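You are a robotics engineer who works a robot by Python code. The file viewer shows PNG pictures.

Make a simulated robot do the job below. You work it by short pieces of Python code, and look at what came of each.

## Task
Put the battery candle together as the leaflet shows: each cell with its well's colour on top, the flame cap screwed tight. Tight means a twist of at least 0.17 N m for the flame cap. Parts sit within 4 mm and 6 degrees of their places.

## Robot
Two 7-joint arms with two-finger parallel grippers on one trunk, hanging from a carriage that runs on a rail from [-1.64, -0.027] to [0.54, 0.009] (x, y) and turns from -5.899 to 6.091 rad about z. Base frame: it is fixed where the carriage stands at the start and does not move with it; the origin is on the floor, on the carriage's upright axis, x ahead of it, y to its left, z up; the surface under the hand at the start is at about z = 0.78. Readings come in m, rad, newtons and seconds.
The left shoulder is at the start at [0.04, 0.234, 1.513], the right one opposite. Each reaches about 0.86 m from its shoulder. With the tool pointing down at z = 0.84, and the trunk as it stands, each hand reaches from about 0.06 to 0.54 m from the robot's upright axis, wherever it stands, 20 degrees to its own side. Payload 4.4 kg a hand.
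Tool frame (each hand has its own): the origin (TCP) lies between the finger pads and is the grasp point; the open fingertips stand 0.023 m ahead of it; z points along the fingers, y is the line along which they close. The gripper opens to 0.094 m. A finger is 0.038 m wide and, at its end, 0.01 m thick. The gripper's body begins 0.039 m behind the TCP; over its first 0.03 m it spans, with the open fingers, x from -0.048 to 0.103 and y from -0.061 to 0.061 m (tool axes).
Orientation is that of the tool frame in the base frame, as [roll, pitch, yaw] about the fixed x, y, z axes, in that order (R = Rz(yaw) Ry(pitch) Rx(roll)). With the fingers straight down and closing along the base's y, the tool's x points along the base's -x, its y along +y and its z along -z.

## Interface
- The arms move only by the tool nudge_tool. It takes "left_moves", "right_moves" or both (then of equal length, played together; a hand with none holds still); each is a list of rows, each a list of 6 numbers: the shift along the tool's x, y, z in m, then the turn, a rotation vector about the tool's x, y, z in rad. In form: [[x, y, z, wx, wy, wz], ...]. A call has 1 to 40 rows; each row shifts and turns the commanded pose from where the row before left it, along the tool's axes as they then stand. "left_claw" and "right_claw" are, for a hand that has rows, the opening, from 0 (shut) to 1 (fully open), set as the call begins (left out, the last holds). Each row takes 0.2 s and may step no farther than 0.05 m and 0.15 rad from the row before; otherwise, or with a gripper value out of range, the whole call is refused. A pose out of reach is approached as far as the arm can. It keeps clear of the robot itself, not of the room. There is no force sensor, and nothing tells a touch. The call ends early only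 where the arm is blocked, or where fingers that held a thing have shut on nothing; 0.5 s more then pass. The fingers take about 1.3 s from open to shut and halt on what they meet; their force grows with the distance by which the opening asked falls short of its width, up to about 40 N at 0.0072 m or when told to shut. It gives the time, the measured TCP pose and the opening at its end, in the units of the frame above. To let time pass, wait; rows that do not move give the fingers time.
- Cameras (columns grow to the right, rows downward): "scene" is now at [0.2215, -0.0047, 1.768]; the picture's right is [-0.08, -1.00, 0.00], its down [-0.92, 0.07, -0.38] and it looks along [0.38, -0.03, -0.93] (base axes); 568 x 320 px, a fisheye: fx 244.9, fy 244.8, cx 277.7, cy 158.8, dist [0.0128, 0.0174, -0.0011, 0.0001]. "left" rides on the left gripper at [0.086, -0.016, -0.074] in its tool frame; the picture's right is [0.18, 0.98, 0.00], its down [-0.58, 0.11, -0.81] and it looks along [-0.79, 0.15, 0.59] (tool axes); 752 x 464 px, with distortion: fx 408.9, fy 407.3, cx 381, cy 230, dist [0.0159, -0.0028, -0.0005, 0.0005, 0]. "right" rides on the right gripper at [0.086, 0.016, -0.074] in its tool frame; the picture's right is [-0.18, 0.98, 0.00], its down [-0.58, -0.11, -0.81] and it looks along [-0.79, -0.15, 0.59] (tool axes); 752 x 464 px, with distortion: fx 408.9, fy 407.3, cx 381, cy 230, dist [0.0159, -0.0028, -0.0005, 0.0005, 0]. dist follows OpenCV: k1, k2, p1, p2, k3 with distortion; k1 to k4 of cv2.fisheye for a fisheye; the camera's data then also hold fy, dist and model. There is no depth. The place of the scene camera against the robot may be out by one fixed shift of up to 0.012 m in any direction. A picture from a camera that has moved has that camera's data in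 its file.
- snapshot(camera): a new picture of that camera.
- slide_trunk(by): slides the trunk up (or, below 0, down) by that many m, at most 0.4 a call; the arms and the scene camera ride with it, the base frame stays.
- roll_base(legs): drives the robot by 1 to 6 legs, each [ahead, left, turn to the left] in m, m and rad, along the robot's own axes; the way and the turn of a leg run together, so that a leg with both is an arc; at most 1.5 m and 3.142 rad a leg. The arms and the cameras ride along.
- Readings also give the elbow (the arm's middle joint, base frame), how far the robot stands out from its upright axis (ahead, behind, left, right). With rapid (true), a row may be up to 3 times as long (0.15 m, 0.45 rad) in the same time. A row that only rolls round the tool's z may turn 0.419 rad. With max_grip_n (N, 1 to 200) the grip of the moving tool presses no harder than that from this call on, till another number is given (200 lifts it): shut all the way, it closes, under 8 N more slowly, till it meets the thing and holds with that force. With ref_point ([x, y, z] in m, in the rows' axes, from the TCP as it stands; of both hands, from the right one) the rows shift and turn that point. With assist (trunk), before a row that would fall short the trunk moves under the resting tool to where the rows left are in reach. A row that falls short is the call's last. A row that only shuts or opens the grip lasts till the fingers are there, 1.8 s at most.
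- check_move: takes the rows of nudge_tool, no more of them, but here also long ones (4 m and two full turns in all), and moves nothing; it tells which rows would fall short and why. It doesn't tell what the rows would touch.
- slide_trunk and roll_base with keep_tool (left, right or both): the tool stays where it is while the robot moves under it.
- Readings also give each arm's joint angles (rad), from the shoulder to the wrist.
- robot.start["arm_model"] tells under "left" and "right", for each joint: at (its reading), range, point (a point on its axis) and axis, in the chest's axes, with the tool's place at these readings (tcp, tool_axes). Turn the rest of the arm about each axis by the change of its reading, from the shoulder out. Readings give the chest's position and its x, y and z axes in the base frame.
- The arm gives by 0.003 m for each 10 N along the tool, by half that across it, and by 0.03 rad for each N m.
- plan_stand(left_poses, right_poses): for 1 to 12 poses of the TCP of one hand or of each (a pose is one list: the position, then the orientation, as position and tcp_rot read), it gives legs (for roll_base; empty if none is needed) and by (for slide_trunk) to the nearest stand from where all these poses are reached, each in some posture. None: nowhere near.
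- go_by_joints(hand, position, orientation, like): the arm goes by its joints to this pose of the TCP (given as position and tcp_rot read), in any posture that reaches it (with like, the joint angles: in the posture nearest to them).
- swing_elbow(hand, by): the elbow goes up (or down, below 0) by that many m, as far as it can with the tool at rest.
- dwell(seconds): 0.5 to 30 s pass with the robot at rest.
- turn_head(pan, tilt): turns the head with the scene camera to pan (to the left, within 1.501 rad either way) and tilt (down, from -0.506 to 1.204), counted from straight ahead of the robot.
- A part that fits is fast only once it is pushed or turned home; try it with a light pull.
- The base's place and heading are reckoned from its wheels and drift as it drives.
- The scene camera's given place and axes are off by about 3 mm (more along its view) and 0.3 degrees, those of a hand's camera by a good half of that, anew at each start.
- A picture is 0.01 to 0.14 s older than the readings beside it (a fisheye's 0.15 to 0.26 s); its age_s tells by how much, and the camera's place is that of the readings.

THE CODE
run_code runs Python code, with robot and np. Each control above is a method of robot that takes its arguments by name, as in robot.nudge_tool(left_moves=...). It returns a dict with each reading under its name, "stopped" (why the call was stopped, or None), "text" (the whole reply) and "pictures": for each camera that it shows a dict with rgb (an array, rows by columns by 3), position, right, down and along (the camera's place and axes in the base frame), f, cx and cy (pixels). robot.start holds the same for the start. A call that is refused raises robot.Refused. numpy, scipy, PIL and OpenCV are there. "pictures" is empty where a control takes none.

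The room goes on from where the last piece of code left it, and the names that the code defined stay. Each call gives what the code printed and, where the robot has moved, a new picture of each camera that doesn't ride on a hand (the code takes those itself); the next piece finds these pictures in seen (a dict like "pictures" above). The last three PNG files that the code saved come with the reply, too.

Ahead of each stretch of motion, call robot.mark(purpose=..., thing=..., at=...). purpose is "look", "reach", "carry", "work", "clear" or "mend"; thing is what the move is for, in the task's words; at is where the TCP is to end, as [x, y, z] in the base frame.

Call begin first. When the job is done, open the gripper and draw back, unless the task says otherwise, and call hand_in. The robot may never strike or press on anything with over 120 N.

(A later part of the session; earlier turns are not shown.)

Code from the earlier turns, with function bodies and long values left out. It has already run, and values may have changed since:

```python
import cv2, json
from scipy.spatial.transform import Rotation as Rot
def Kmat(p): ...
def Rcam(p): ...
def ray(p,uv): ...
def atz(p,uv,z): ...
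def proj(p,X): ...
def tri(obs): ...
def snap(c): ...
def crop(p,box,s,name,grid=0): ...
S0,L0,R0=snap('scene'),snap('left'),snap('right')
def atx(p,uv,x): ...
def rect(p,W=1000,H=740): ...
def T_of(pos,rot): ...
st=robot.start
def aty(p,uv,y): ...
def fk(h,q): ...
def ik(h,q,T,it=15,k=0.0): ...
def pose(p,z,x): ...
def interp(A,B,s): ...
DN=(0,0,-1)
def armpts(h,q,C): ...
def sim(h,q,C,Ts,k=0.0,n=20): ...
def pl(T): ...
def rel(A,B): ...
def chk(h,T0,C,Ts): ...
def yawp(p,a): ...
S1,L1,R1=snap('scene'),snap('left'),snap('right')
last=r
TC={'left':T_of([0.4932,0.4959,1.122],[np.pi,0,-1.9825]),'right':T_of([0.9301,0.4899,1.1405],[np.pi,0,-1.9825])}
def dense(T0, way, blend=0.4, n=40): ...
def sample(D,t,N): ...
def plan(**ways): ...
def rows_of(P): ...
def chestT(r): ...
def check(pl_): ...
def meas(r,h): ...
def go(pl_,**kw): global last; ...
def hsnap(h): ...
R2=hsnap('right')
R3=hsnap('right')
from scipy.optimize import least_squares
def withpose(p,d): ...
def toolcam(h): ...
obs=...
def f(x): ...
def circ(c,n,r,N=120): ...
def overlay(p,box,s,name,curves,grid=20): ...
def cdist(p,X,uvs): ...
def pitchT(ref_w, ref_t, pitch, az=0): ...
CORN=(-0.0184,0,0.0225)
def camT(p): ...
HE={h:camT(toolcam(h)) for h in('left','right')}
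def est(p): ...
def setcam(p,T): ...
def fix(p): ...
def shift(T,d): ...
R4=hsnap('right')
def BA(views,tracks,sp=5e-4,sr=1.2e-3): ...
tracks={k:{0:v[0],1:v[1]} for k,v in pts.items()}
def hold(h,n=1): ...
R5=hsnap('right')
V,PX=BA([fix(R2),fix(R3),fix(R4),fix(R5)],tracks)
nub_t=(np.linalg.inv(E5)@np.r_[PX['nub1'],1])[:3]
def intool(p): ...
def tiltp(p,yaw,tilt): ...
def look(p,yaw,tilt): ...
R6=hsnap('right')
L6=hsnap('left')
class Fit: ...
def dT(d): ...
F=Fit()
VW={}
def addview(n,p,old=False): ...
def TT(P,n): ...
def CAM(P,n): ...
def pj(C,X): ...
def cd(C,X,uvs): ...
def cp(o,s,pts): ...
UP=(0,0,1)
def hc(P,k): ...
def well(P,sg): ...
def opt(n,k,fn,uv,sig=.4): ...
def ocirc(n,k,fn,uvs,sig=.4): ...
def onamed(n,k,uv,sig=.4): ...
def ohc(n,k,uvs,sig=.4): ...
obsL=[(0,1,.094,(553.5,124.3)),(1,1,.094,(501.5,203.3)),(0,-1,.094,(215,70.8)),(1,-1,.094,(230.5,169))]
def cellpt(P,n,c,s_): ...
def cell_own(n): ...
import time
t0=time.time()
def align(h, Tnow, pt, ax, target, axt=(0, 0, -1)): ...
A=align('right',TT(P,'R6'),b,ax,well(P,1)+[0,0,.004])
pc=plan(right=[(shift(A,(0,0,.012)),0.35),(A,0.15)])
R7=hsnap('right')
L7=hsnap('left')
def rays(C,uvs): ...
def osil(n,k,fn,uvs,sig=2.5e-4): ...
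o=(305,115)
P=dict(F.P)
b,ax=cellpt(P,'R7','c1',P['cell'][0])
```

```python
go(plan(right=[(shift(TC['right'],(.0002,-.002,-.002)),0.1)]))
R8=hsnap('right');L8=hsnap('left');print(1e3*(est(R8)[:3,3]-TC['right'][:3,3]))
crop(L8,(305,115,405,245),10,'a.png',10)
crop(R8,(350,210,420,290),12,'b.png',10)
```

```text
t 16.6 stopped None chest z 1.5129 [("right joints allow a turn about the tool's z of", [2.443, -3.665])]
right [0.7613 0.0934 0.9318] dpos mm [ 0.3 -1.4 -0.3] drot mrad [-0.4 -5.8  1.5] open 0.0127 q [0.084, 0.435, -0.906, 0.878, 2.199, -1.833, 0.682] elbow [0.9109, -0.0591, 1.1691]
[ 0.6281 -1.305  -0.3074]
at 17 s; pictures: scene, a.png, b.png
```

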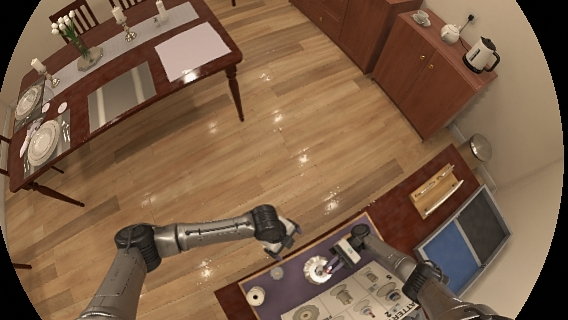

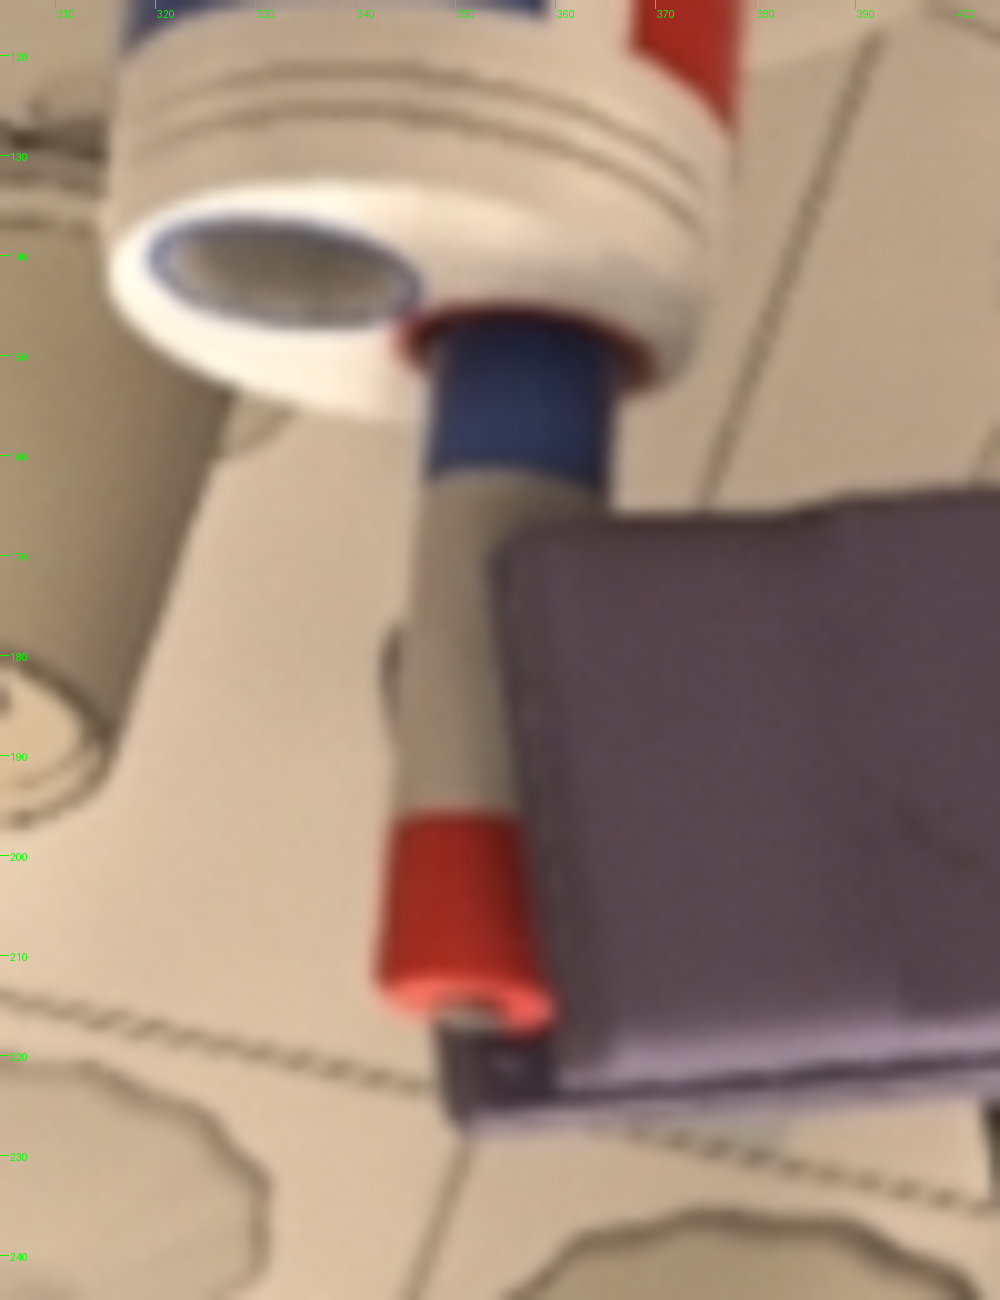

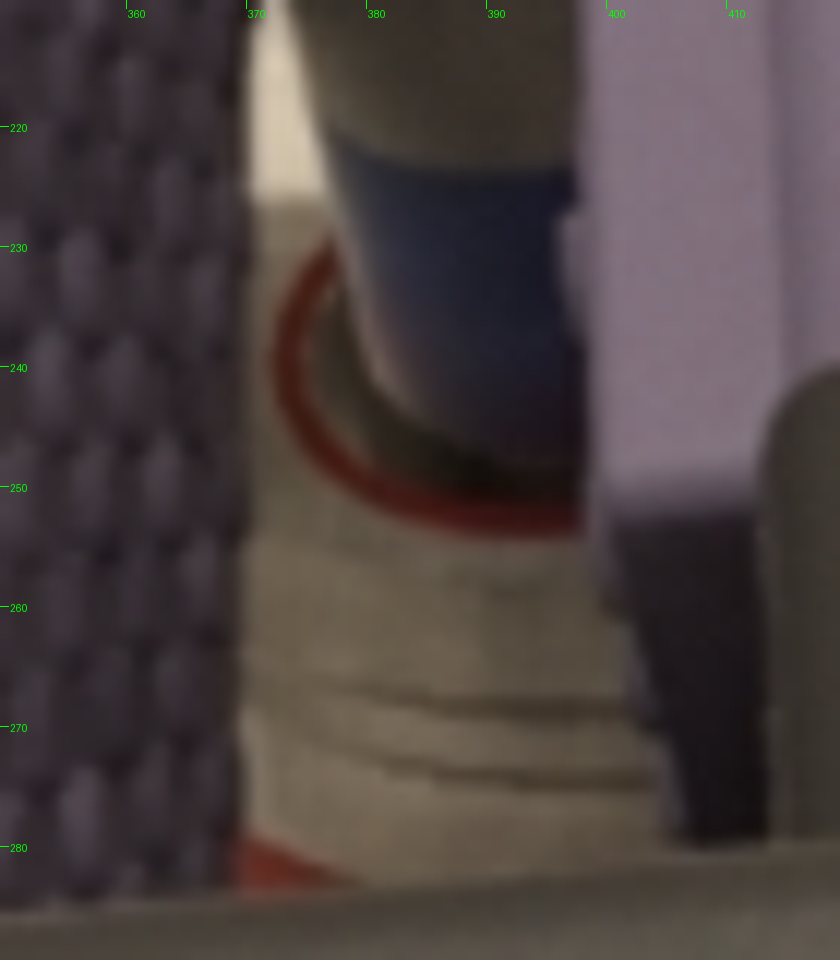

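```python
go(plan(right=[(shift(TC['right'],(.0002,-.0006,-.002)),0.06),(shift(TC['right'],(.0002,-.0006,-.0135)),0.1)]))
R9=hsnap('right');L9=hsnap('left');print(1e3*(est(R9)[:3,3]-TC['right'][:3,3]))
crop(L9,(270,30,620,280),4,'a.png').rotate(180).save('a.png')
```

```text
t 17.6 stopped None chest z 1.5129 [("right joints allow a turn about the tool's z of", [2.443, -3.665])]
right [0.7616 0.0921 0.9201] dpos mm [ 0.4 -2.1  1.5] drot mrad [-0.4 -5.8 -0.5] open 0.0127 q [0.105, 0.398, -0.913, 0.784, 2.18, -1.862, 0.632] elbow [0.9037, -0.0441, 1.1613]
[ 0.7296 -1.6854  1.7987]
at 18 s; pictures: scene, a.png
```

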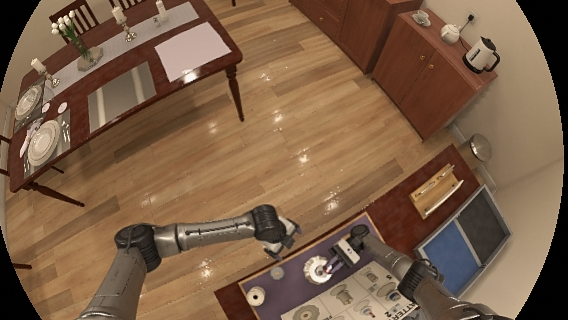

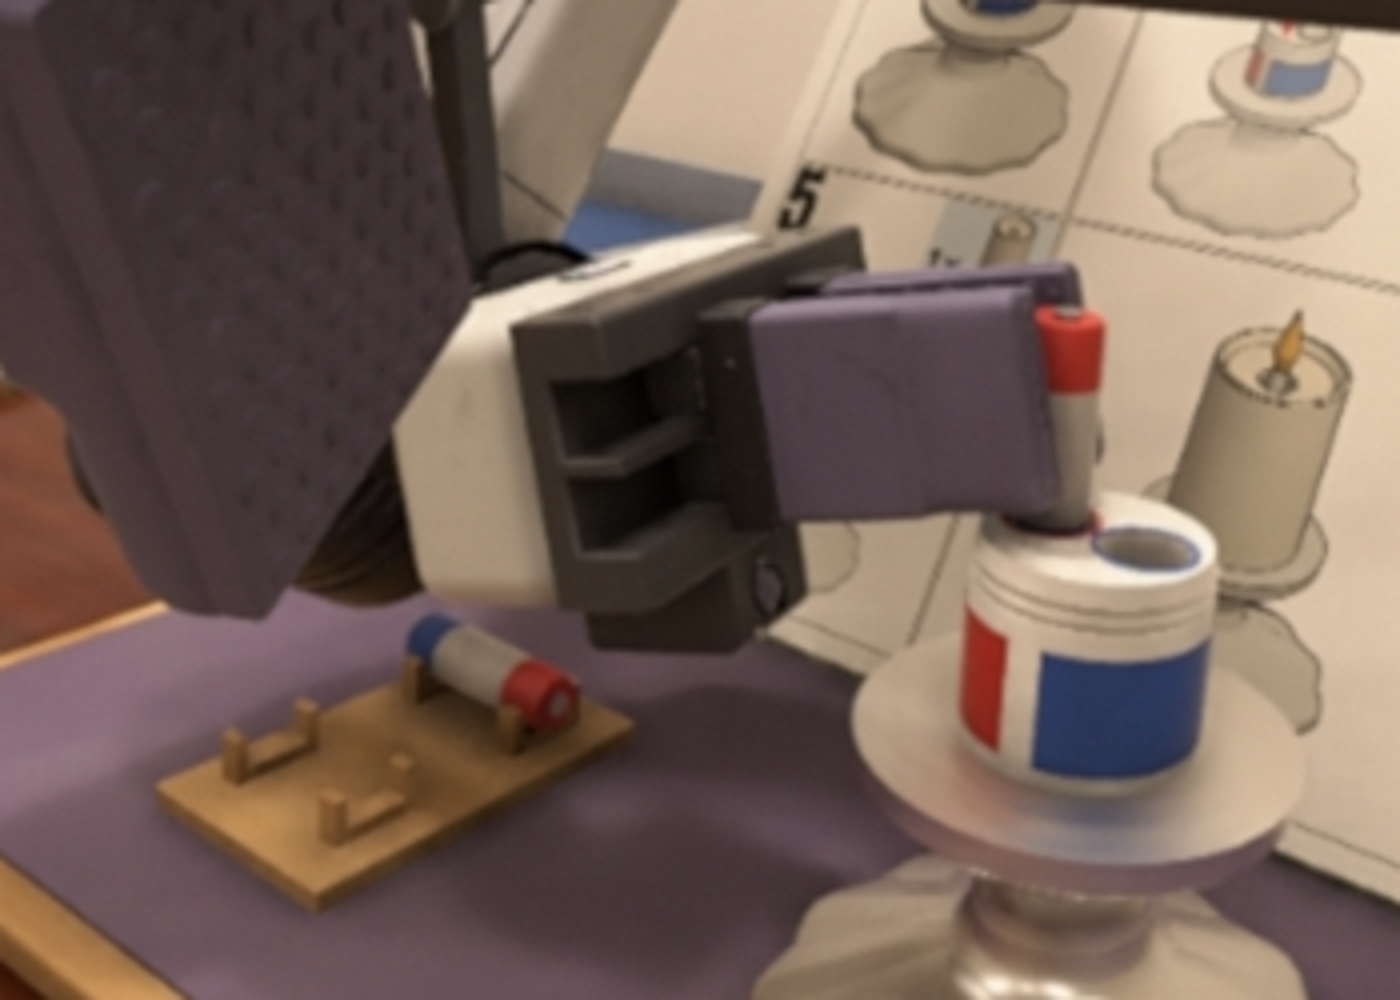

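```python
robot.mark(purpose='clear',thing='cell in the red well',at=[float(v) for v in TC['right'][:3,3]])
go(hold('right',2),right_claw=0.24)
R10=hsnap('right');L10=hsnap('left')
crop(L10,(285,60,425,240),7,'a.png',10)
```

```text
t 18.5 stopped None chest z 1.5129 [("right joints allow a turn about the tool's z of", [2.443, -3.665])]
right [0.7624 0.0925 0.9205] dpos mm [ 1.2 -1.7  1.9] drot mrad [-0.1 -5.7  0.5] open 0.0227 q [0.105, 0.4, -0.913, 0.784, 2.18, -1.862, 0.632] elbow [0.904, -0.0449, 1.1612]
at 19 s; pictures: scene, a.png
```

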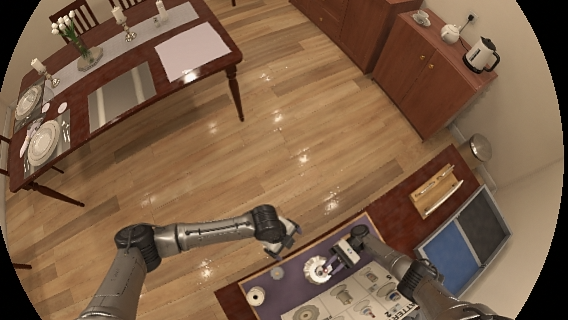

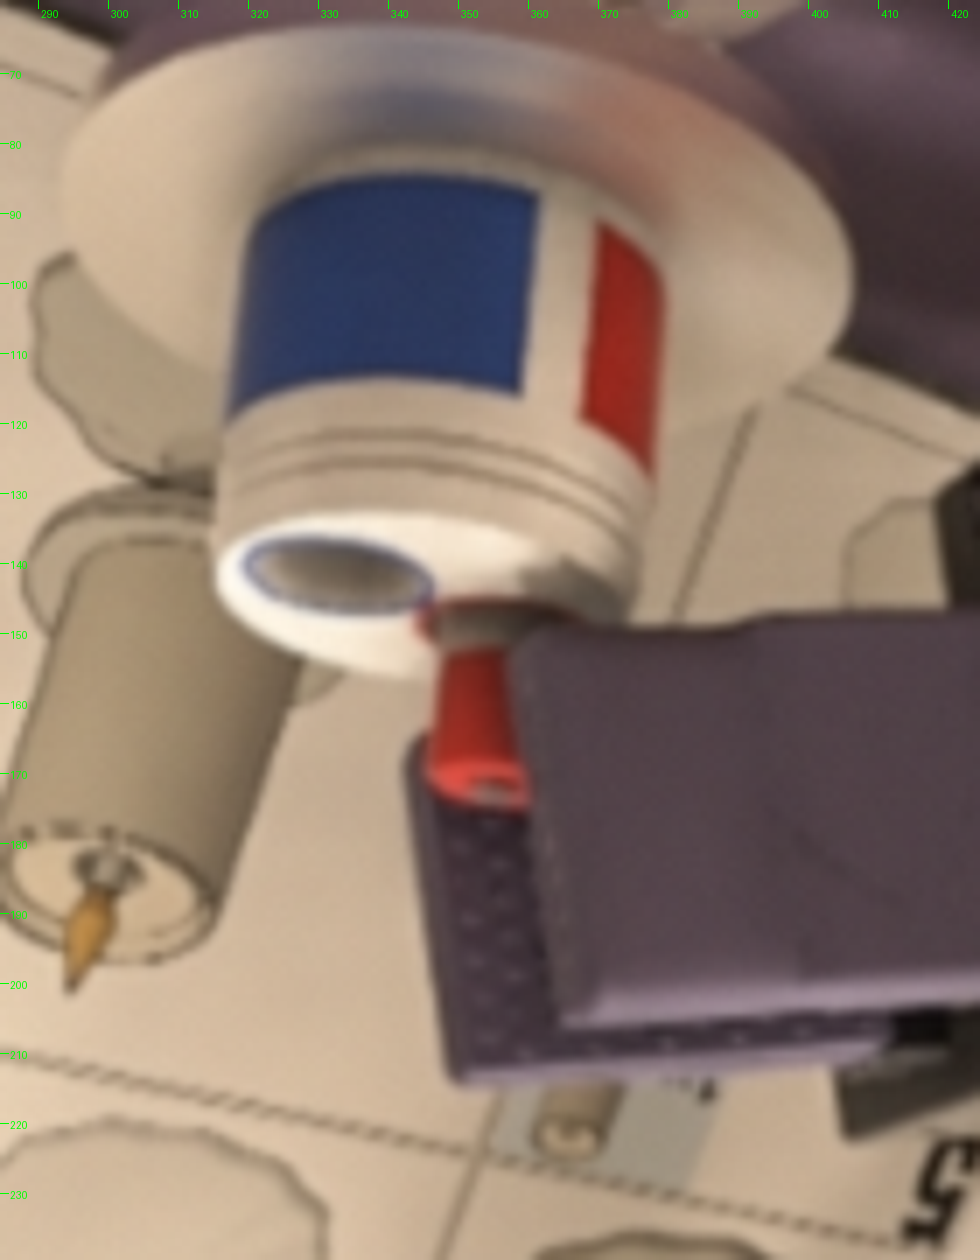

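```python
crop(S1,(395,270,445,320),12,'a.png',10)
print(tri([(S0,(300.5,57)),(S1,(426,298.3))]),tri([(S0,(266,97.5)),(S1,(373.3,259.5))]))
P=dict(F.P);L6c=setcam(L6,CAM(P,'L6'));R0c=setcam(R0,CAM(P,'R0'));R6c=setcam(R6,CAM(P,'R6'));L0c=setcam(L0,CAM(P,'L0'))
# top edge is a line along x: intersect in the y-z plane
def yz(obs):
    A=[];b=[]
    for p,uv in obs:
        d=ray(p,uv)[0];n=np.array([-d[2],d[1]]);n/=np.linalg.norm(n);A.append(n);b.append(n@p['position'][1:])
    return np.linalg.lstsq(np.array(A),np.array(b),rcond=None)[0]
print(yz([(L6c,(15,336)),(R0c,(421,2)),(R0c,(449,262))]))
print('red nub',tri([(setcam(L10,CAM(P,'L7')),(354.6,172.6)),(dict(setcam(L10,pose((.74,.0894,1.5),DN,(1,0,0)))),(381,230))]))
G2=pitchT((.907,.0795,.8025),CORN,52)
pc=plan(right=[(shift(TC['right'],(.025,.004,.03)),0.5),(pitchT((.895,.081,.865),CORN,58,1),0.85),(shift(G2,np.array([-.002,.001,.015])),0.6)]);check(pc)
print(np.array([np.r_[(T@np.r_[CORN,1])[:3],(T@[0,0,-.162,1])[:3],(T@[-.048,0,-.039,1])[:3]] for T in pc['right']]))
```

```text
(array([ 0.9471, -0.1557,  1.0627]), [array([ 0.7, -0.6]), array([-1.1, -0.4])]) (array([ 0.9495, -0.0055,  0.7918]), [array([ 0.5, -0.4]), array([-0.6, -0.3])])
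[-0.1517  1.0574]
red nub (array([0.7399, 0.0893, 0.9173]), [array([0.2, 0. ]), array([-0.1,  0. ])])
rows 10 every row is in reach
right [ 0.06  0.69 -0.85  1.02  1.84 -1.16  0.75] elbow [ 0.9851 -0.1023  1.2113] leaf 0.121 miny -0.12 min|q6| 1.16
[[0.7352 0.0897 0.9064 0.9157 0.1215 0.8782 0.7866 0.0988 0.8624]
 [0.7499 0.092  0.9241 0.9304 0.1239 0.8958 0.8013 0.1011 0.8801]
 [0.7709 0.0927 0.93   0.9532 0.1224 0.9142 0.8252 0.1014 0.8896]
 [0.7894 0.0909 0.9192 0.973  0.1168 0.9247 0.8482 0.0988 0.8854]
 [0.8083 0.0891 0.9085 0.9905 0.111  0.9355 0.8707 0.0961 0.8818]
 [0.8275 0.0874 0.8981 1.0057 0.105  0.9461 0.8927 0.0932 0.8789]
 [0.847  0.0856 0.8881 1.0188 0.0988 0.9564 0.9141 0.0902 0.8765]
 [0.8666 0.0837 0.8783 1.0297 0.0925 0.9661 0.9347 0.087  0.8746]
 [0.8865 0.0818 0.8688 1.0385 0.0862 0.9749 0.9546 0.0836 0.873 ]
 [0.8991 0.0808 0.8453 1.0408 0.0823 0.965  0.9666 0.0815 0.8558]
 [0.905  0.0805 0.8175 1.0391 0.0805 0.9456 0.9717 0.0805 0.832 ]]
at 19 s; pictures: scene, a.png
```

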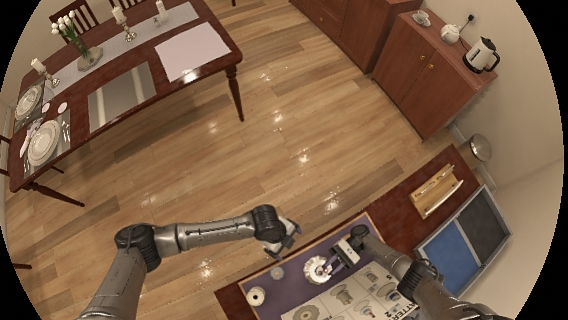

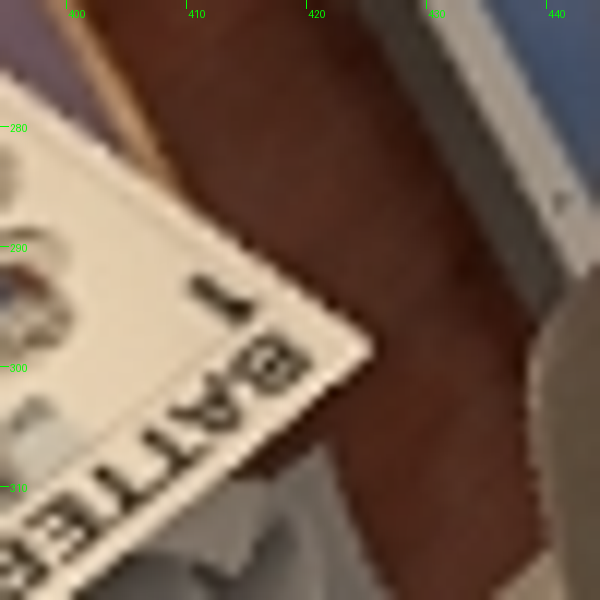

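```python
LEAF=np.array([[x,0.002-0.154*b,0.797+0.263*b] for x in np.linspace(.52,.945,30) for b in np.linspace(0,1,20)])
pc=plan(right=[(shift(TC['right'],(.025,.004,.03)),0.5),(pitchT((.895,.081,.86),CORN,58,1),0.85),(shift(G2,np.array([-.0018,.0007,.012])),0.5)])
robot.mark(purpose='reach',thing='cell for the blue well',at=[float(v) for v in G2[:3,3]])
go(pc)
R11=hsnap('right');L11=hsnap('left');E=est(R11);print('corner',(E@np.r_[CORN,1])[:3])
crop(R11,(250,40,650,290),4,'a.png',20);crop(L11,(440,45,600,165),8,'b.png',10)
```

```text
t 21.0 stopped None chest z 1.5135 [("right joints allow a turn about the tool's z of", [2.269, -3.665])]
right [0.9119 0.0783 0.8417] dpos mm [ 0.3 -1.9 -1.2] drot mrad [ 1.   3.4 -0.7] open 0.0227 q [0.059, 0.682, -0.841, 0.99, 1.848, -1.168, 0.723] elbow [0.982, -0.1002, 1.2112]
corner [0.9055 0.078  0.8141]
at 21 s; pictures: scene, a.png, b.png
```

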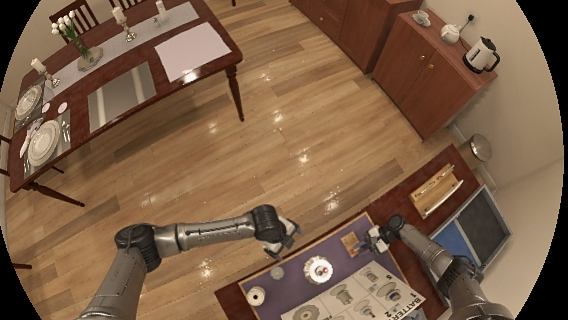

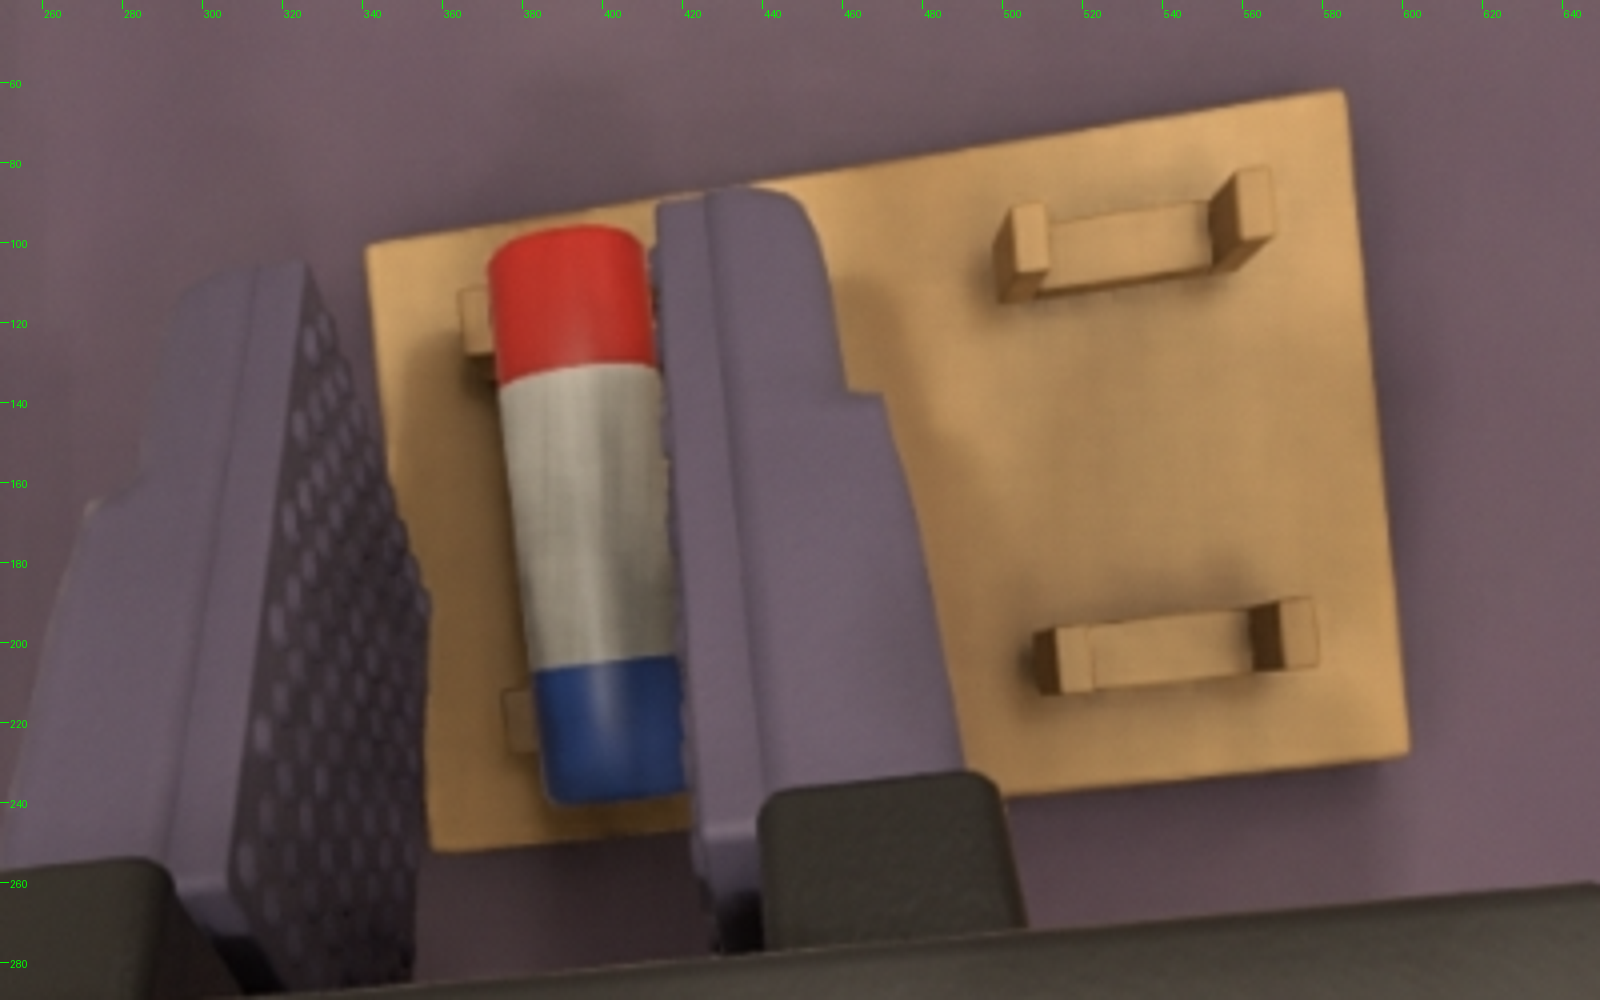

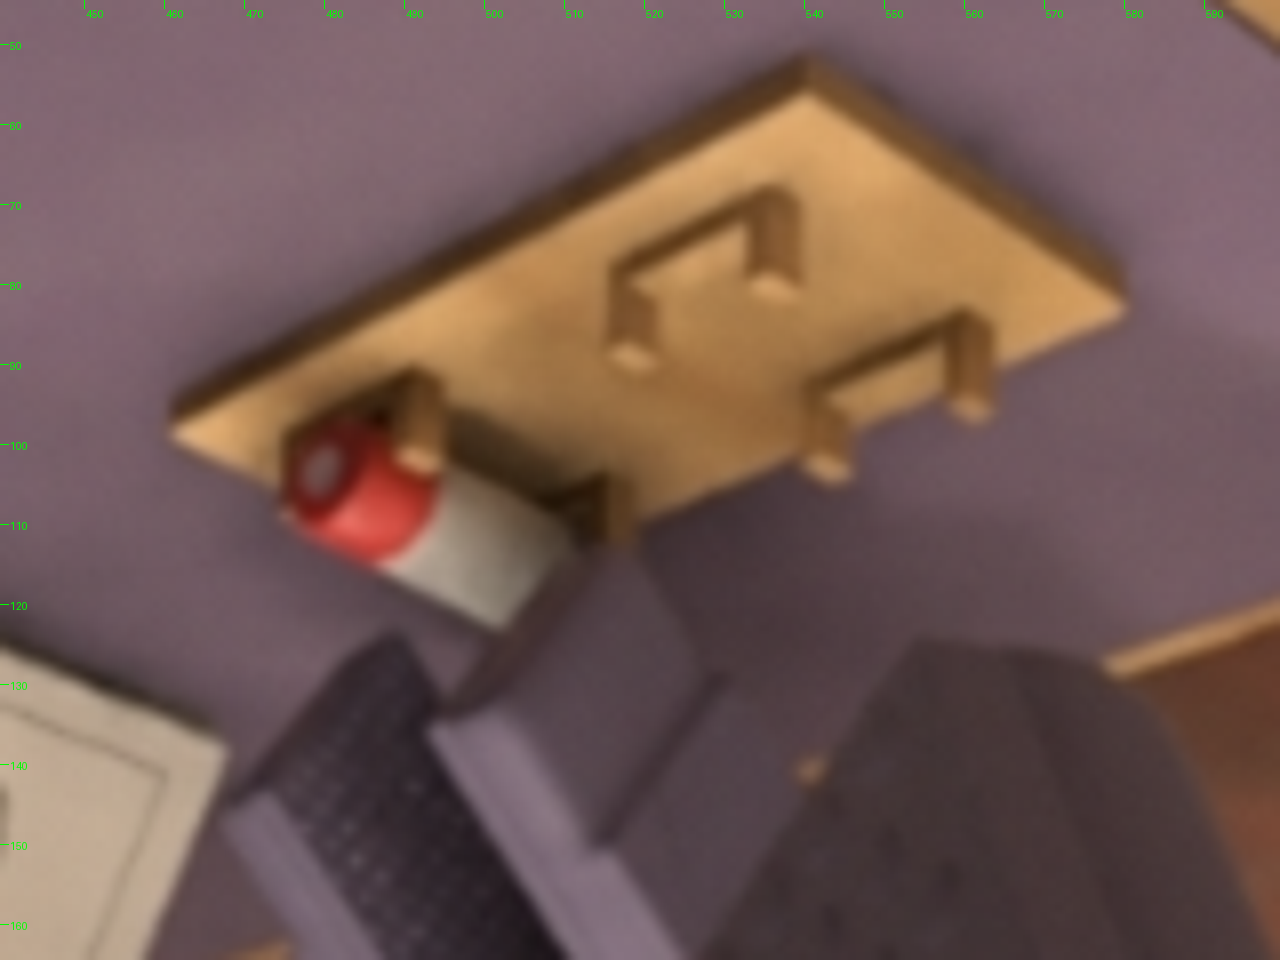

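```python
addview('R11',R11);o=(250,40)
for k,uv in dict(plA=(365,246),plB=(1345,88),plC=(1411,752)).items(): onamed('R11',k,cp(o,4,uv))
onamed('L7','leaf',cp((440,45),8,(231,750)))
F.par('ch1far',PX['ch1far']);onamed('R2','ch1far',tracks['ch1far'][0]);onamed('R3','ch1far',tracks['ch1far'][1]);onamed('R11','ch1far',cp(o,4,(1313,596)))
F.par('cell2',(.0795,.8075))
osil('R11','c2',lambda P:(np.r_[.9,P['cell2']],np.array([1.,0,0]),P['cell'][1]),cp(o,4,[(488,270),(500,390),(534,675),(546,780),(644,255),(657,365)]))
osil('L6','c2',lambda P:(np.r_[.9,P['cell2']],np.array([1.,0,0]),P['cell'][1]),cp((450,45),10,[(370,722),(520,795),(460,590),(590,665)]))
F.solve(show=['hold','top','plA','plB','plC','ch1far','ch2far','nub2','cell2','cell','leaf','v_R11'])
P=dict(F.P);E=TT(P,'R11');print('corner',(E@np.r_[CORN,1])[:3]);c=setcam(R11,CAM(P,'R11'))
print(atz(c,cp(o,4,[(502,690),(507,755),(463,357)]),.808),atz(c,cp(o,4,[(610,805),(575,224)]),.8145))
```

```text
cost 79.14656627674472 331 {'R2:nub1': 0.7, 'R3:nub1': 0.5, 'R4:nub1': 0.4, 'R2:nub2': 0.6, 'R3:nub2': 1.0, 'R4:nub2': 0.6, 'R5:nub2': 3.4, 'R2:plA': 0.3, 'R3:plA': 0.7, 'R4:plA': 1.6, 'R5:plA': 0.9, 'R2:plB': 0.3, 'R3:plB': 0.8, 'R4:plB': 0.6, 'R5:plB': 0.3, 'R2:plC': 0.5, 'R3:plC': 0.4, 'R2:ch2b': 0.3, 'R3:ch2b': 0.4, 'R4:ch2b': 0.1, 'R5:ch2b': 0.2, 'R2:ch2far': 0.7, 'R3:ch2far': 0.6, 'R2:leaf': 0.8, 'R3:leaf': 0.2, 'R4:leaf': 0.7, 'L6:nub2': 0.5, 'L6:plA': 2.0, 'L6:plB': 0.4, 'L6:plC': 0.8, 'L0:nub1': 0.3, 'L0:nub2': 0.6, 'R0:nub1': 0.1, 'L0:plB': 1.0, 'R0:plB': 1.0, 'L0:flame': 0.4, 'R6:flame': 0.3, 'L6:top': 1.0, 'L6:bt': 0.2, 'L6:bb': 0.2, 'L6:dish': 0.8, 'rb': 0.1, 'L6:red': 0.3, 'L6:blue': 0.4, 'R6:top': 1.2, 'R6:bt': 0.6, 'R0:top': 0.4, 'R0:red': 0.5, 'R0:dish': 0.5, 'L0:dish': 0.4, 'padR': 0.7, 'padL': 0.2, 'R6:nub':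 0.6, 'R6:cbot': 0.7, 'R6:ctop': 0.9, 'L6:nub': 0.6, 'L6:cbot': 0.5, 'L7:blue': 0.5, 'L7:redring': 0.7, 'L7:bluering': 0.5, 'L7:nub': 0.6, 'L7:sil': 1.0, 'R7:redring': 0.8, 'R7:dish': 0.8, 'R11:plA': 0.3, 'R11:plB': 0.4, 'R11:plC': 0.2, 'L7:leaf': 1.0, 'R2:ch1far': 0.5, 'R3:ch1far': 0.6, 'R11:ch1far': 0.2, 'R11:c2': 0.4, 'L6:c2': 1.6}
hold [729.8  89.4] +- [0.3 0.4]
top [900.6  21.2] +- [0.3 0.1]
plA [869.5  60.7 798.4] +- [0.4 0.4 0.6]
plB [869.5 150.4 797.7] +- [0.4 0.3 0.6]
plC [929.  150.4 797.8] +- [0.5 0.3 0.6]
ch1far [914.4 139.9 809.3] +- [0.5 0.3 0.6]
ch2far [914.9  92.1 808.6] +- [0.8 0.6 1. ]
nub2 [874.6  80.7 809.1] +- [0.5 0.5 0.8]
cell2 [ 81.  810.3] +- [0.4 0.7]
cell [49.3  6.8] +- [0.2 0.1]
leaf [938.3   4.8 799.5] +- [1.2 1.4 1.3]
v_R11 [-1.1  0.2 -0.6  0.3 -0.4 -0.2] +- [0.4 0.3 0.4 1.2 1.2 1.2]
corner [0.9066 0.0782 0.8137]
[[0.9142 0.0707 0.808 ]
 [0.9201 0.0704 0.808 ]
 [0.8838 0.0706 0.808 ]] [[0.9253 0.0799 0.8145]
 [0.8755 0.0825 0.8145]]
at 21 s; pictures: none, as the robot has not moved
```

```python
go(plan(right=[(shift(TC['right'],(-.0015,.0028,-.011)),0.12)]))
go(hold('right'),right_claw=0.0,max_grip_n=25)
R12=hsnap('right');L12=hsnap('left');E=est(R12);print('corner',(E@np.r_[CORN,1])[:3])
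crop(R12,(250,40,650,290),4,'a.png',20);crop(L12,(440,45,600,165),8,'b.png',10)
```

```text
t 21.8 stopped None chest z 1.5135 [("right joints allow a turn about the tool's z of", [2.269, -3.665])]
right [0.9098 0.0808 0.8328] dpos mm [-0.3 -2.2  0.9] drot mrad [ 0.4  0.4 -1.1] open 0.0227 q [0.079, 0.649, -0.843, 0.93, 1.843, -1.176, 0.696] elbow [0.9767, -0.0916, 1.2054]
t 23.1 stopped None chest z 1.5135 [("right joints allow a turn about the tool's z of", [2.269, -3.665])]
right [0.9098 0.0809 0.8328] dpos mm [-0.3 -2.1  0.9] drot mrad [ 0.4  0.4 -1.1] open 0.0128 q [0.079, 0.649, -0.843, 0.93, 1.843, -1.176, 0.696] elbow [0.9767, -0.0916, 1.2054]
corner [0.9035 0.0813 0.8056]
at 23 s; pictures: scene, a.png, b.png
```

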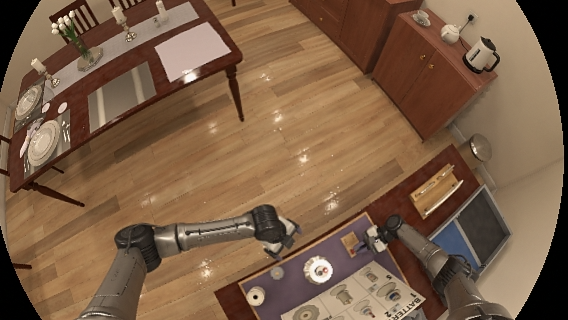

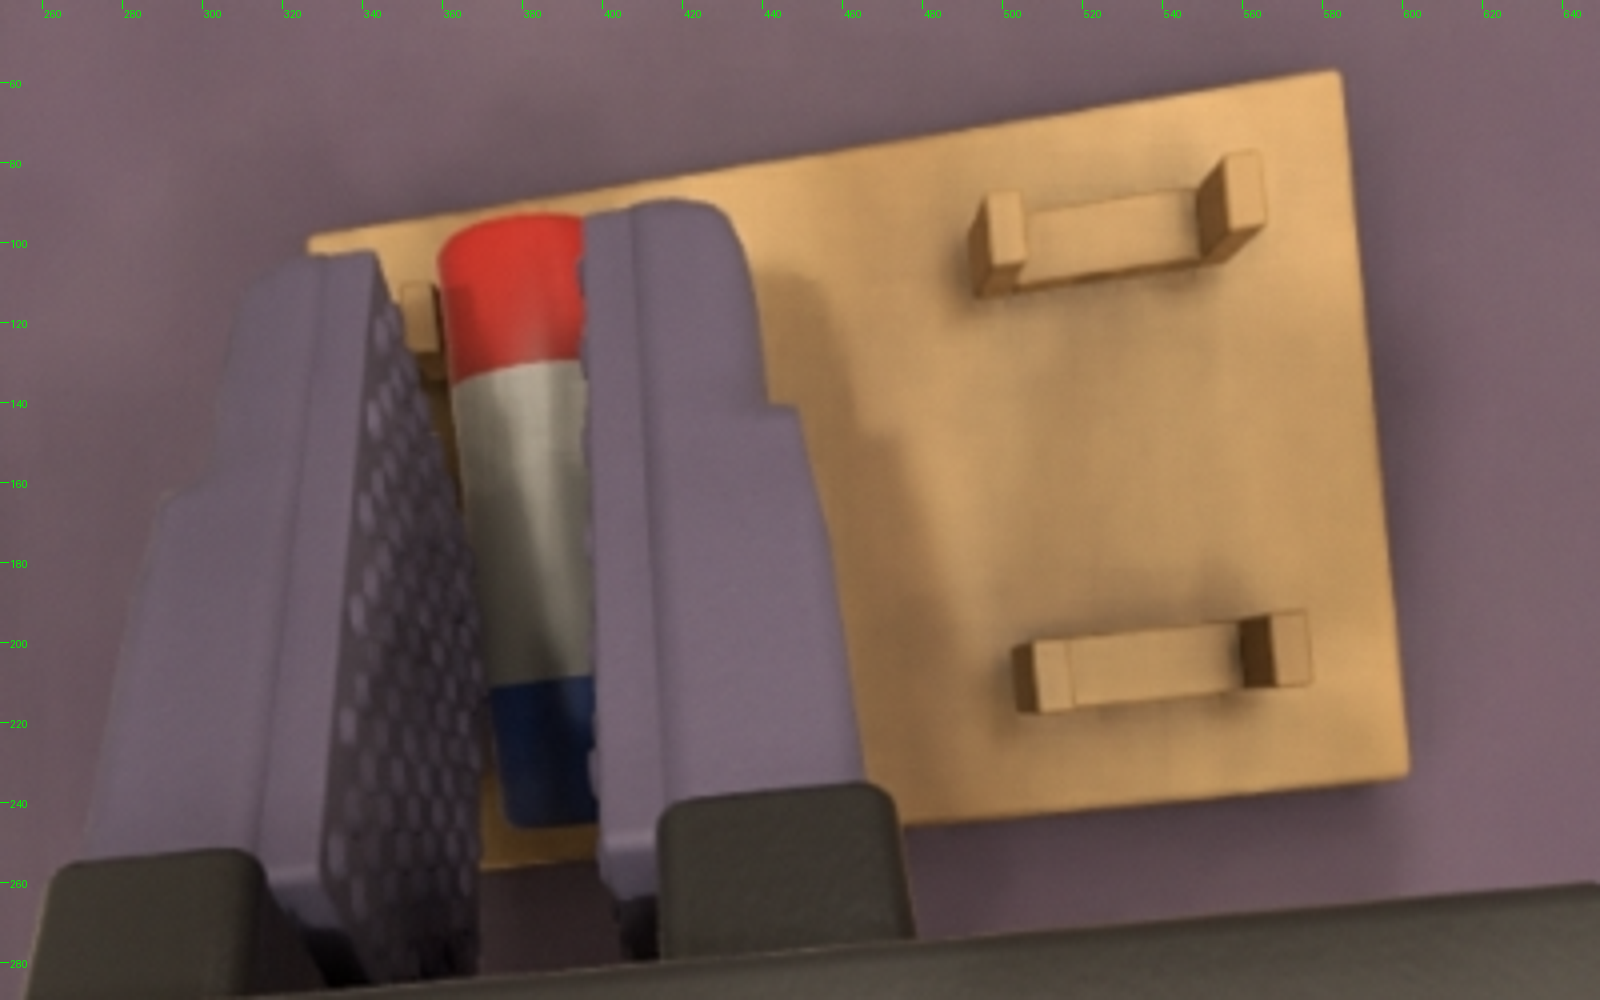

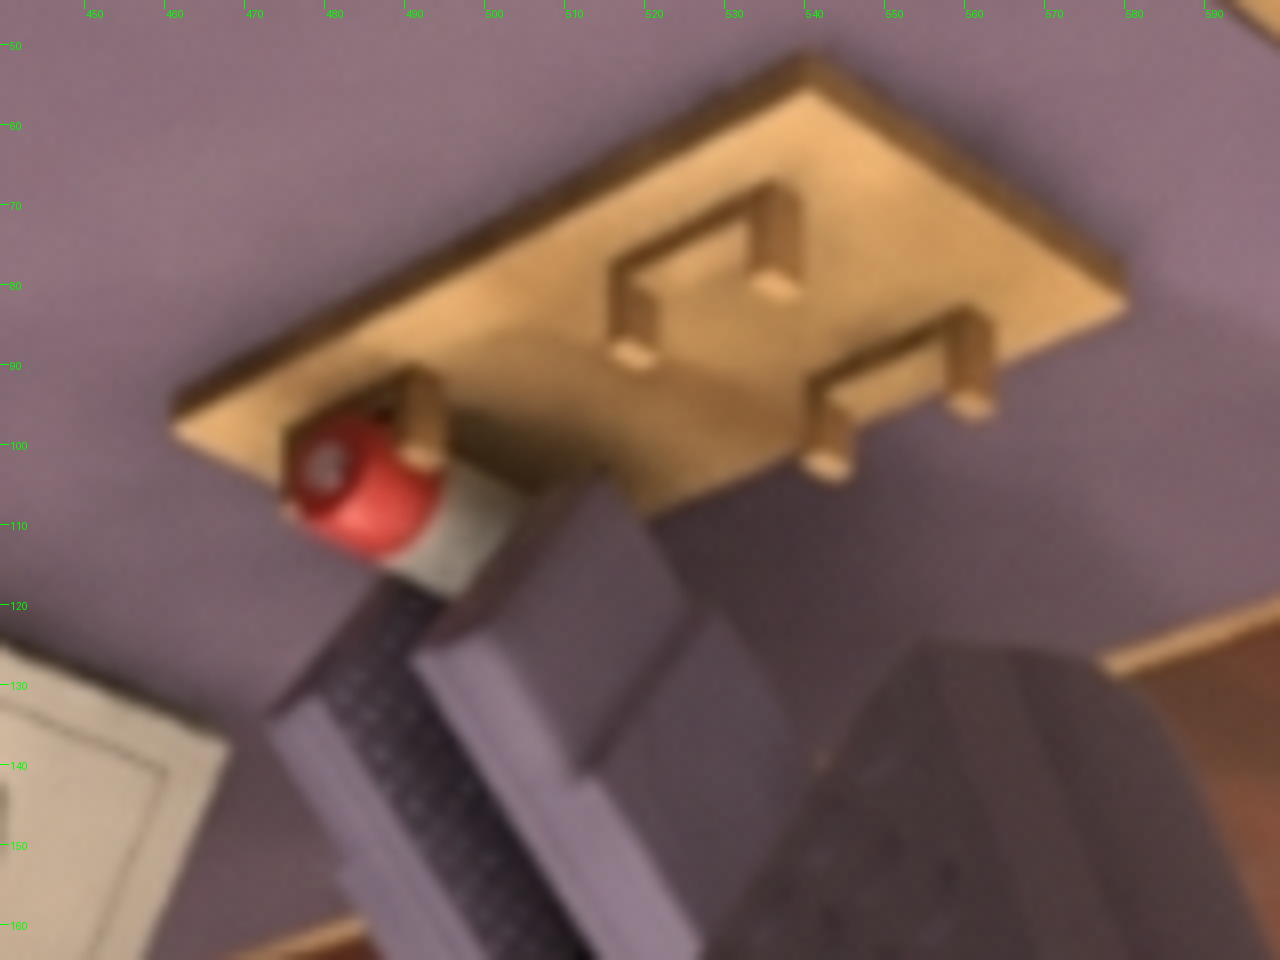

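```python
addview('R12',R12);o=(250,40)
for k,uv in dict(plA=(306,237),plB=(1340,69),plC=(1411,775),ch1far=(1308,609)).items(): onamed('R12',k,cp(o,4,uv))
F.solve(free=['v_R12'],show=False);P=dict(F.P);E=TT(P,'R12');print('corner',(E@np.r_[CORN,1])[:3])
NUB2=(np.linalg.inv(E)@np.r_[P['nub2'],1])[:3];print(NUB2);NUB2[1]=0
from scipy.spatial import cKDTree
def box(x,y,z,d=.005):
    g=np.stack(np.meshgrid(*[np.linspace(a,b,max(2,int(abs(b-a)/d)+1)) for a,b in(x,y,z)],indexing='ij'),-1)
    m=np.ones(g.shape[:3],bool);m[1:-1,1:-1,1:-1]=False;return g[m]
def sph(c,r,n=150):
    i=np.arange(n)+.5;ph=np.arccos(1-2*i/n);t=np.pi*(1+5**.5)*i;return np.array(c)+r*np.c_[np.cos(t)*np.sin(ph),np.sin(t)*np.sin(ph),np.cos(ph)]
def gparts(h,op):
    s=-1 if h=='left' else 1;w=op/2
    return dict(finger=np.concatenate([box((-.019,.019),(g*w,g*(w+.011)),(0,.023),.003) for g in(1,-1)]+[box((-.019,.019),(g*w,g*(w+.0145)),(-.039,0.002),.004) for g in(1,-1)]),
      body=np.r_[box((-.031,.031),(-.052,.052),(-.095,-.039)),box((-.048,-.03),(-.02,.02),(-.065,-.039))],
      cam=np.r_[sph((.089,s*.016,-.078),.02),box((.03,.09),(s*.002,s*.022),(-.11,-.08))],wrist=sph((0,0,-.162),.05,400))
def cyl(X,c,r,z0,z1):
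    a=np.hypot(X[:,0]-c[0],X[:,1]-c[1])-r;b=np.maximum(z0-X[:,2],X[:,2]-z1);return np.where((a<0)&(b<0),np.maximum(a,b),np.hypot(np.maximum(a,0),np.maximum(b,0)))
HC=np.array([.7298,.0894]);LT=cKDTree(np.array([[x,0.005-0.157*b,0.797+0.263*b] for x in np.linspace(.52,.945,80) for b in np.linspace(0,1,60)]))
OB=dict(holder=lambda X:np.minimum.reduce([cyl(X,HC,.0225,.86,.901),cyl(X,HC,.0415,.855,.863),cyl(X,HC,.06,.79,.81),cyl(X,HC+[.01,0],.007,.9,.918)]),cap=lambda X:np.minimum(cyl(X,(.59,.157),.027,.79,.835),cyl(X,(.59,.157),.006,.79,.88)),sleeve=lambda X:cyl(X,(.478,.114),.033,.79,.895),leaf=lambda X:LT.query(X)[0],cradle=lambda X:cyl(X,(.9,.105),.045,.79,.81),mat=lambda X:X[:,2]-.794)
def xf(T,X): return X@T[:3,:3].T+T[:3,3]
def clear(pl_,ops,skip=0):
    for h,Pp in pl_.items():
        o='left' if h=='right' else 'right';G=gparts(h,ops[h]);GO=np.concatenate(list(gparts(o,ops[o]).values()));out={}
        for i,T in enumerate(Pp):
            if i<skip: continue
            tr_=cKDTree(xf(pl_[o][i] if o in pl_ else TC[o],GO))
            for pn,X in G.items():
                W=xf(T,X)
                for on,fn in list(OB.items())+[('hand',lambda X:tr_.query(X)[0])]:
                    d=fn(W).min()
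                    if on not in out or d<out[on][0]: out[on]=(d,pn,i)
        print(h,{k:'%.0f %s@%d'%(1e3*v[0],v[1],v[2]) for k,v in out.items()})
WB=well(P,-1)
for az in (0,20,-20):
    A2=pitchT(WB+[-.002,0,.005],NUB2,-38,az)
    pc=plan(right=[(shift(TC['right'],(0,0,.05)),0.5),(pitchT((.83,.085,.935),NUB2,10,az/2),0.95),(shift(A2,(0.006,0,.038)),0.9),(A2,0.3)]);check(pc);clear(pc,dict(right=.013,left=.094),2)
    if az==0: print(np.array([(T@np.r_[NUB2,1])[:3] for T in pc['right']]))
```

```text
corner [0.9053 0.0816 0.8046]
[ 0.0041 -0.001   0.0439]
rows 16 every row is in reach
right [-0.06  0.34 -1.33  1.76 -0.38 -1.95  2.46] elbow [ 0.8488 -0.0999  1.1501] leaf 0.104 miny -0.16 min|q6| 0.85
right {'holder': '18 finger@16', 'cap': '64 cam@16', 'sleeve': '65 cam@16', 'leaf': '68 body@2', 'cradle': '44 finger@2', 'mat': '60 finger@2', 'hand': '50 body@16'}
[[0.873  0.083  0.808 ]
 [0.873  0.083  0.8317]
 [0.871  0.0831 0.8587]
 [0.8622 0.0834 0.8734]
 [0.8539 0.0838 0.8869]
 [0.8461 0.0842 0.901 ]
 [0.8377 0.0846 0.9139]
 [0.8275 0.085  0.9236]
 [0.8154 0.0856 0.9302]
 [0.8014 0.0862 0.9338]
 [0.7857 0.0868 0.9349]
 [0.7697 0.0875 0.9363]
 [0.7535 0.0881 0.9383]
 [0.7371 0.0888 0.941 ]
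 [0.7227 0.0893 0.9345]
 [0.7201 0.0893 0.9197]
 [0.7179 0.0893 0.9056]]
rows 16 every row is in reach
right [-0.06  0.41 -1.44  1.81 -0.51 -1.82  2.24] elbow [ 0.8729 -0.1131  1.1584] leaf 0.105 miny -0.15 min|q6| 0.89
right {'holder': '18 finger@16', 'cap': '92 body@16', 'sleeve': '80 cam@16', 'leaf': '69 body@2', 'cradle': '45 finger@2', 'mat': '61 finger@2', 'hand': '76 body@16'}
rows 16 every row is in reach
right [-0.15  0.24 -1.09  1.72 -0.37 -2.01  2.56] elbow [ 0.8064 -0.1123  1.145 ] leaf 0.094 miny -0.16 min|q6| 0.81
right {'holder': '18 finger@16', 'cap': '50 cam@16', 'sleeve': '81 cam@16', 'leaf': '69 body@2', 'cradle': '45 finger@2', 'mat': '61 finger@2', 'hand': '29 cam@14'}
at 23 s; pictures: scene
```

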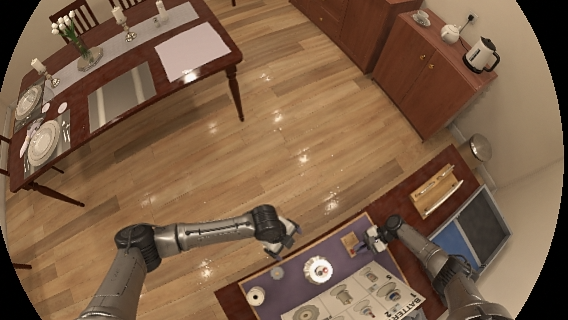

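```python
def elbowclear(h,Pp):
    C=chestT(last);Ci=np.linalg.inv(C);q=last[h+'_joint angles'];m=9
    for T in Pp[1:]:
        q,e=ik(h,q,Ci@T);_,Pt,A=fk(h,q);c=xf(C,Pt[3]);a=C[:3,:3]@A[3];D=LT.data-c;u=D@a;v=np.linalg.norm(D-u[:,None]*a,axis=1)
        m=min(m,np.hypot(np.maximum(abs(u)-.088,0),np.maximum(v-.065,0)).min())
    return m
az=25
A2=pitchT(WB+[-.002,0,.005],NUB2,-38,az)
pc=plan(right=[(shift(TC['right'],(0,0,.05)),0.45),(pitchT((.83,.085,.935),NUB2,10,az/2),0.95),(shift(A2,(0.004,0,.04)),0.9),(A2,0.25)]);check(pc);clear(pc,dict(right=.013,left=.094),2)
ec=elbowclear('right',pc['right']+[shift(A2,(0,0,-.02))]);print(ec);assert ec>.02
robot.mark(purpose='carry',thing='cell, blue end up, to the blue well',at=[float(v) for v in A2[:3,3]-[0,0,.019]])
go(pc)
R13=hsnap('right');L13=hsnap('left');print((est(R13)@np.r_[NUB2,1])[:3]-WB)
crop(L13,(285,115,385,245),10,'a.png',10)
crop(R13,(300,10,460,270),5,'b.png',10)
```

```text
rows 17 every row is in reach
right [-0.06  0.43 -1.45  1.82 -0.55 -1.78  2.18] elbow [ 0.8789 -0.1183  1.1612] leaf 0.105 miny -0.15 min|q6| 0.89
right {'holder': '17 finger@17', 'cap': '95 body@17', 'sleeve': '88 cam@17', 'leaf': '66 body@2', 'cradle': '39 finger@2', 'mat': '55 finger@2', 'hand': '80 body@17'}
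0.03458025229523669
t 27.0 stopped None chest z 1.5136 [("right joints allow a turn about the tool's z of", [1.396, -6.109])]
right [0.6964 0.076  0.9432] dpos mm [ 0.2 -3.2  0.4] drot mrad [-3.8 -0.4  4.4] open 0.0128 q [-0.091, 0.436, -1.422, 1.833, -0.572, -1.768, 2.157] elbow [0.8761, -0.1261, 1.1606]
[-0.0025 -0.0031  0.0059]
at 27 s; pictures: scene, a.png, b.png
```

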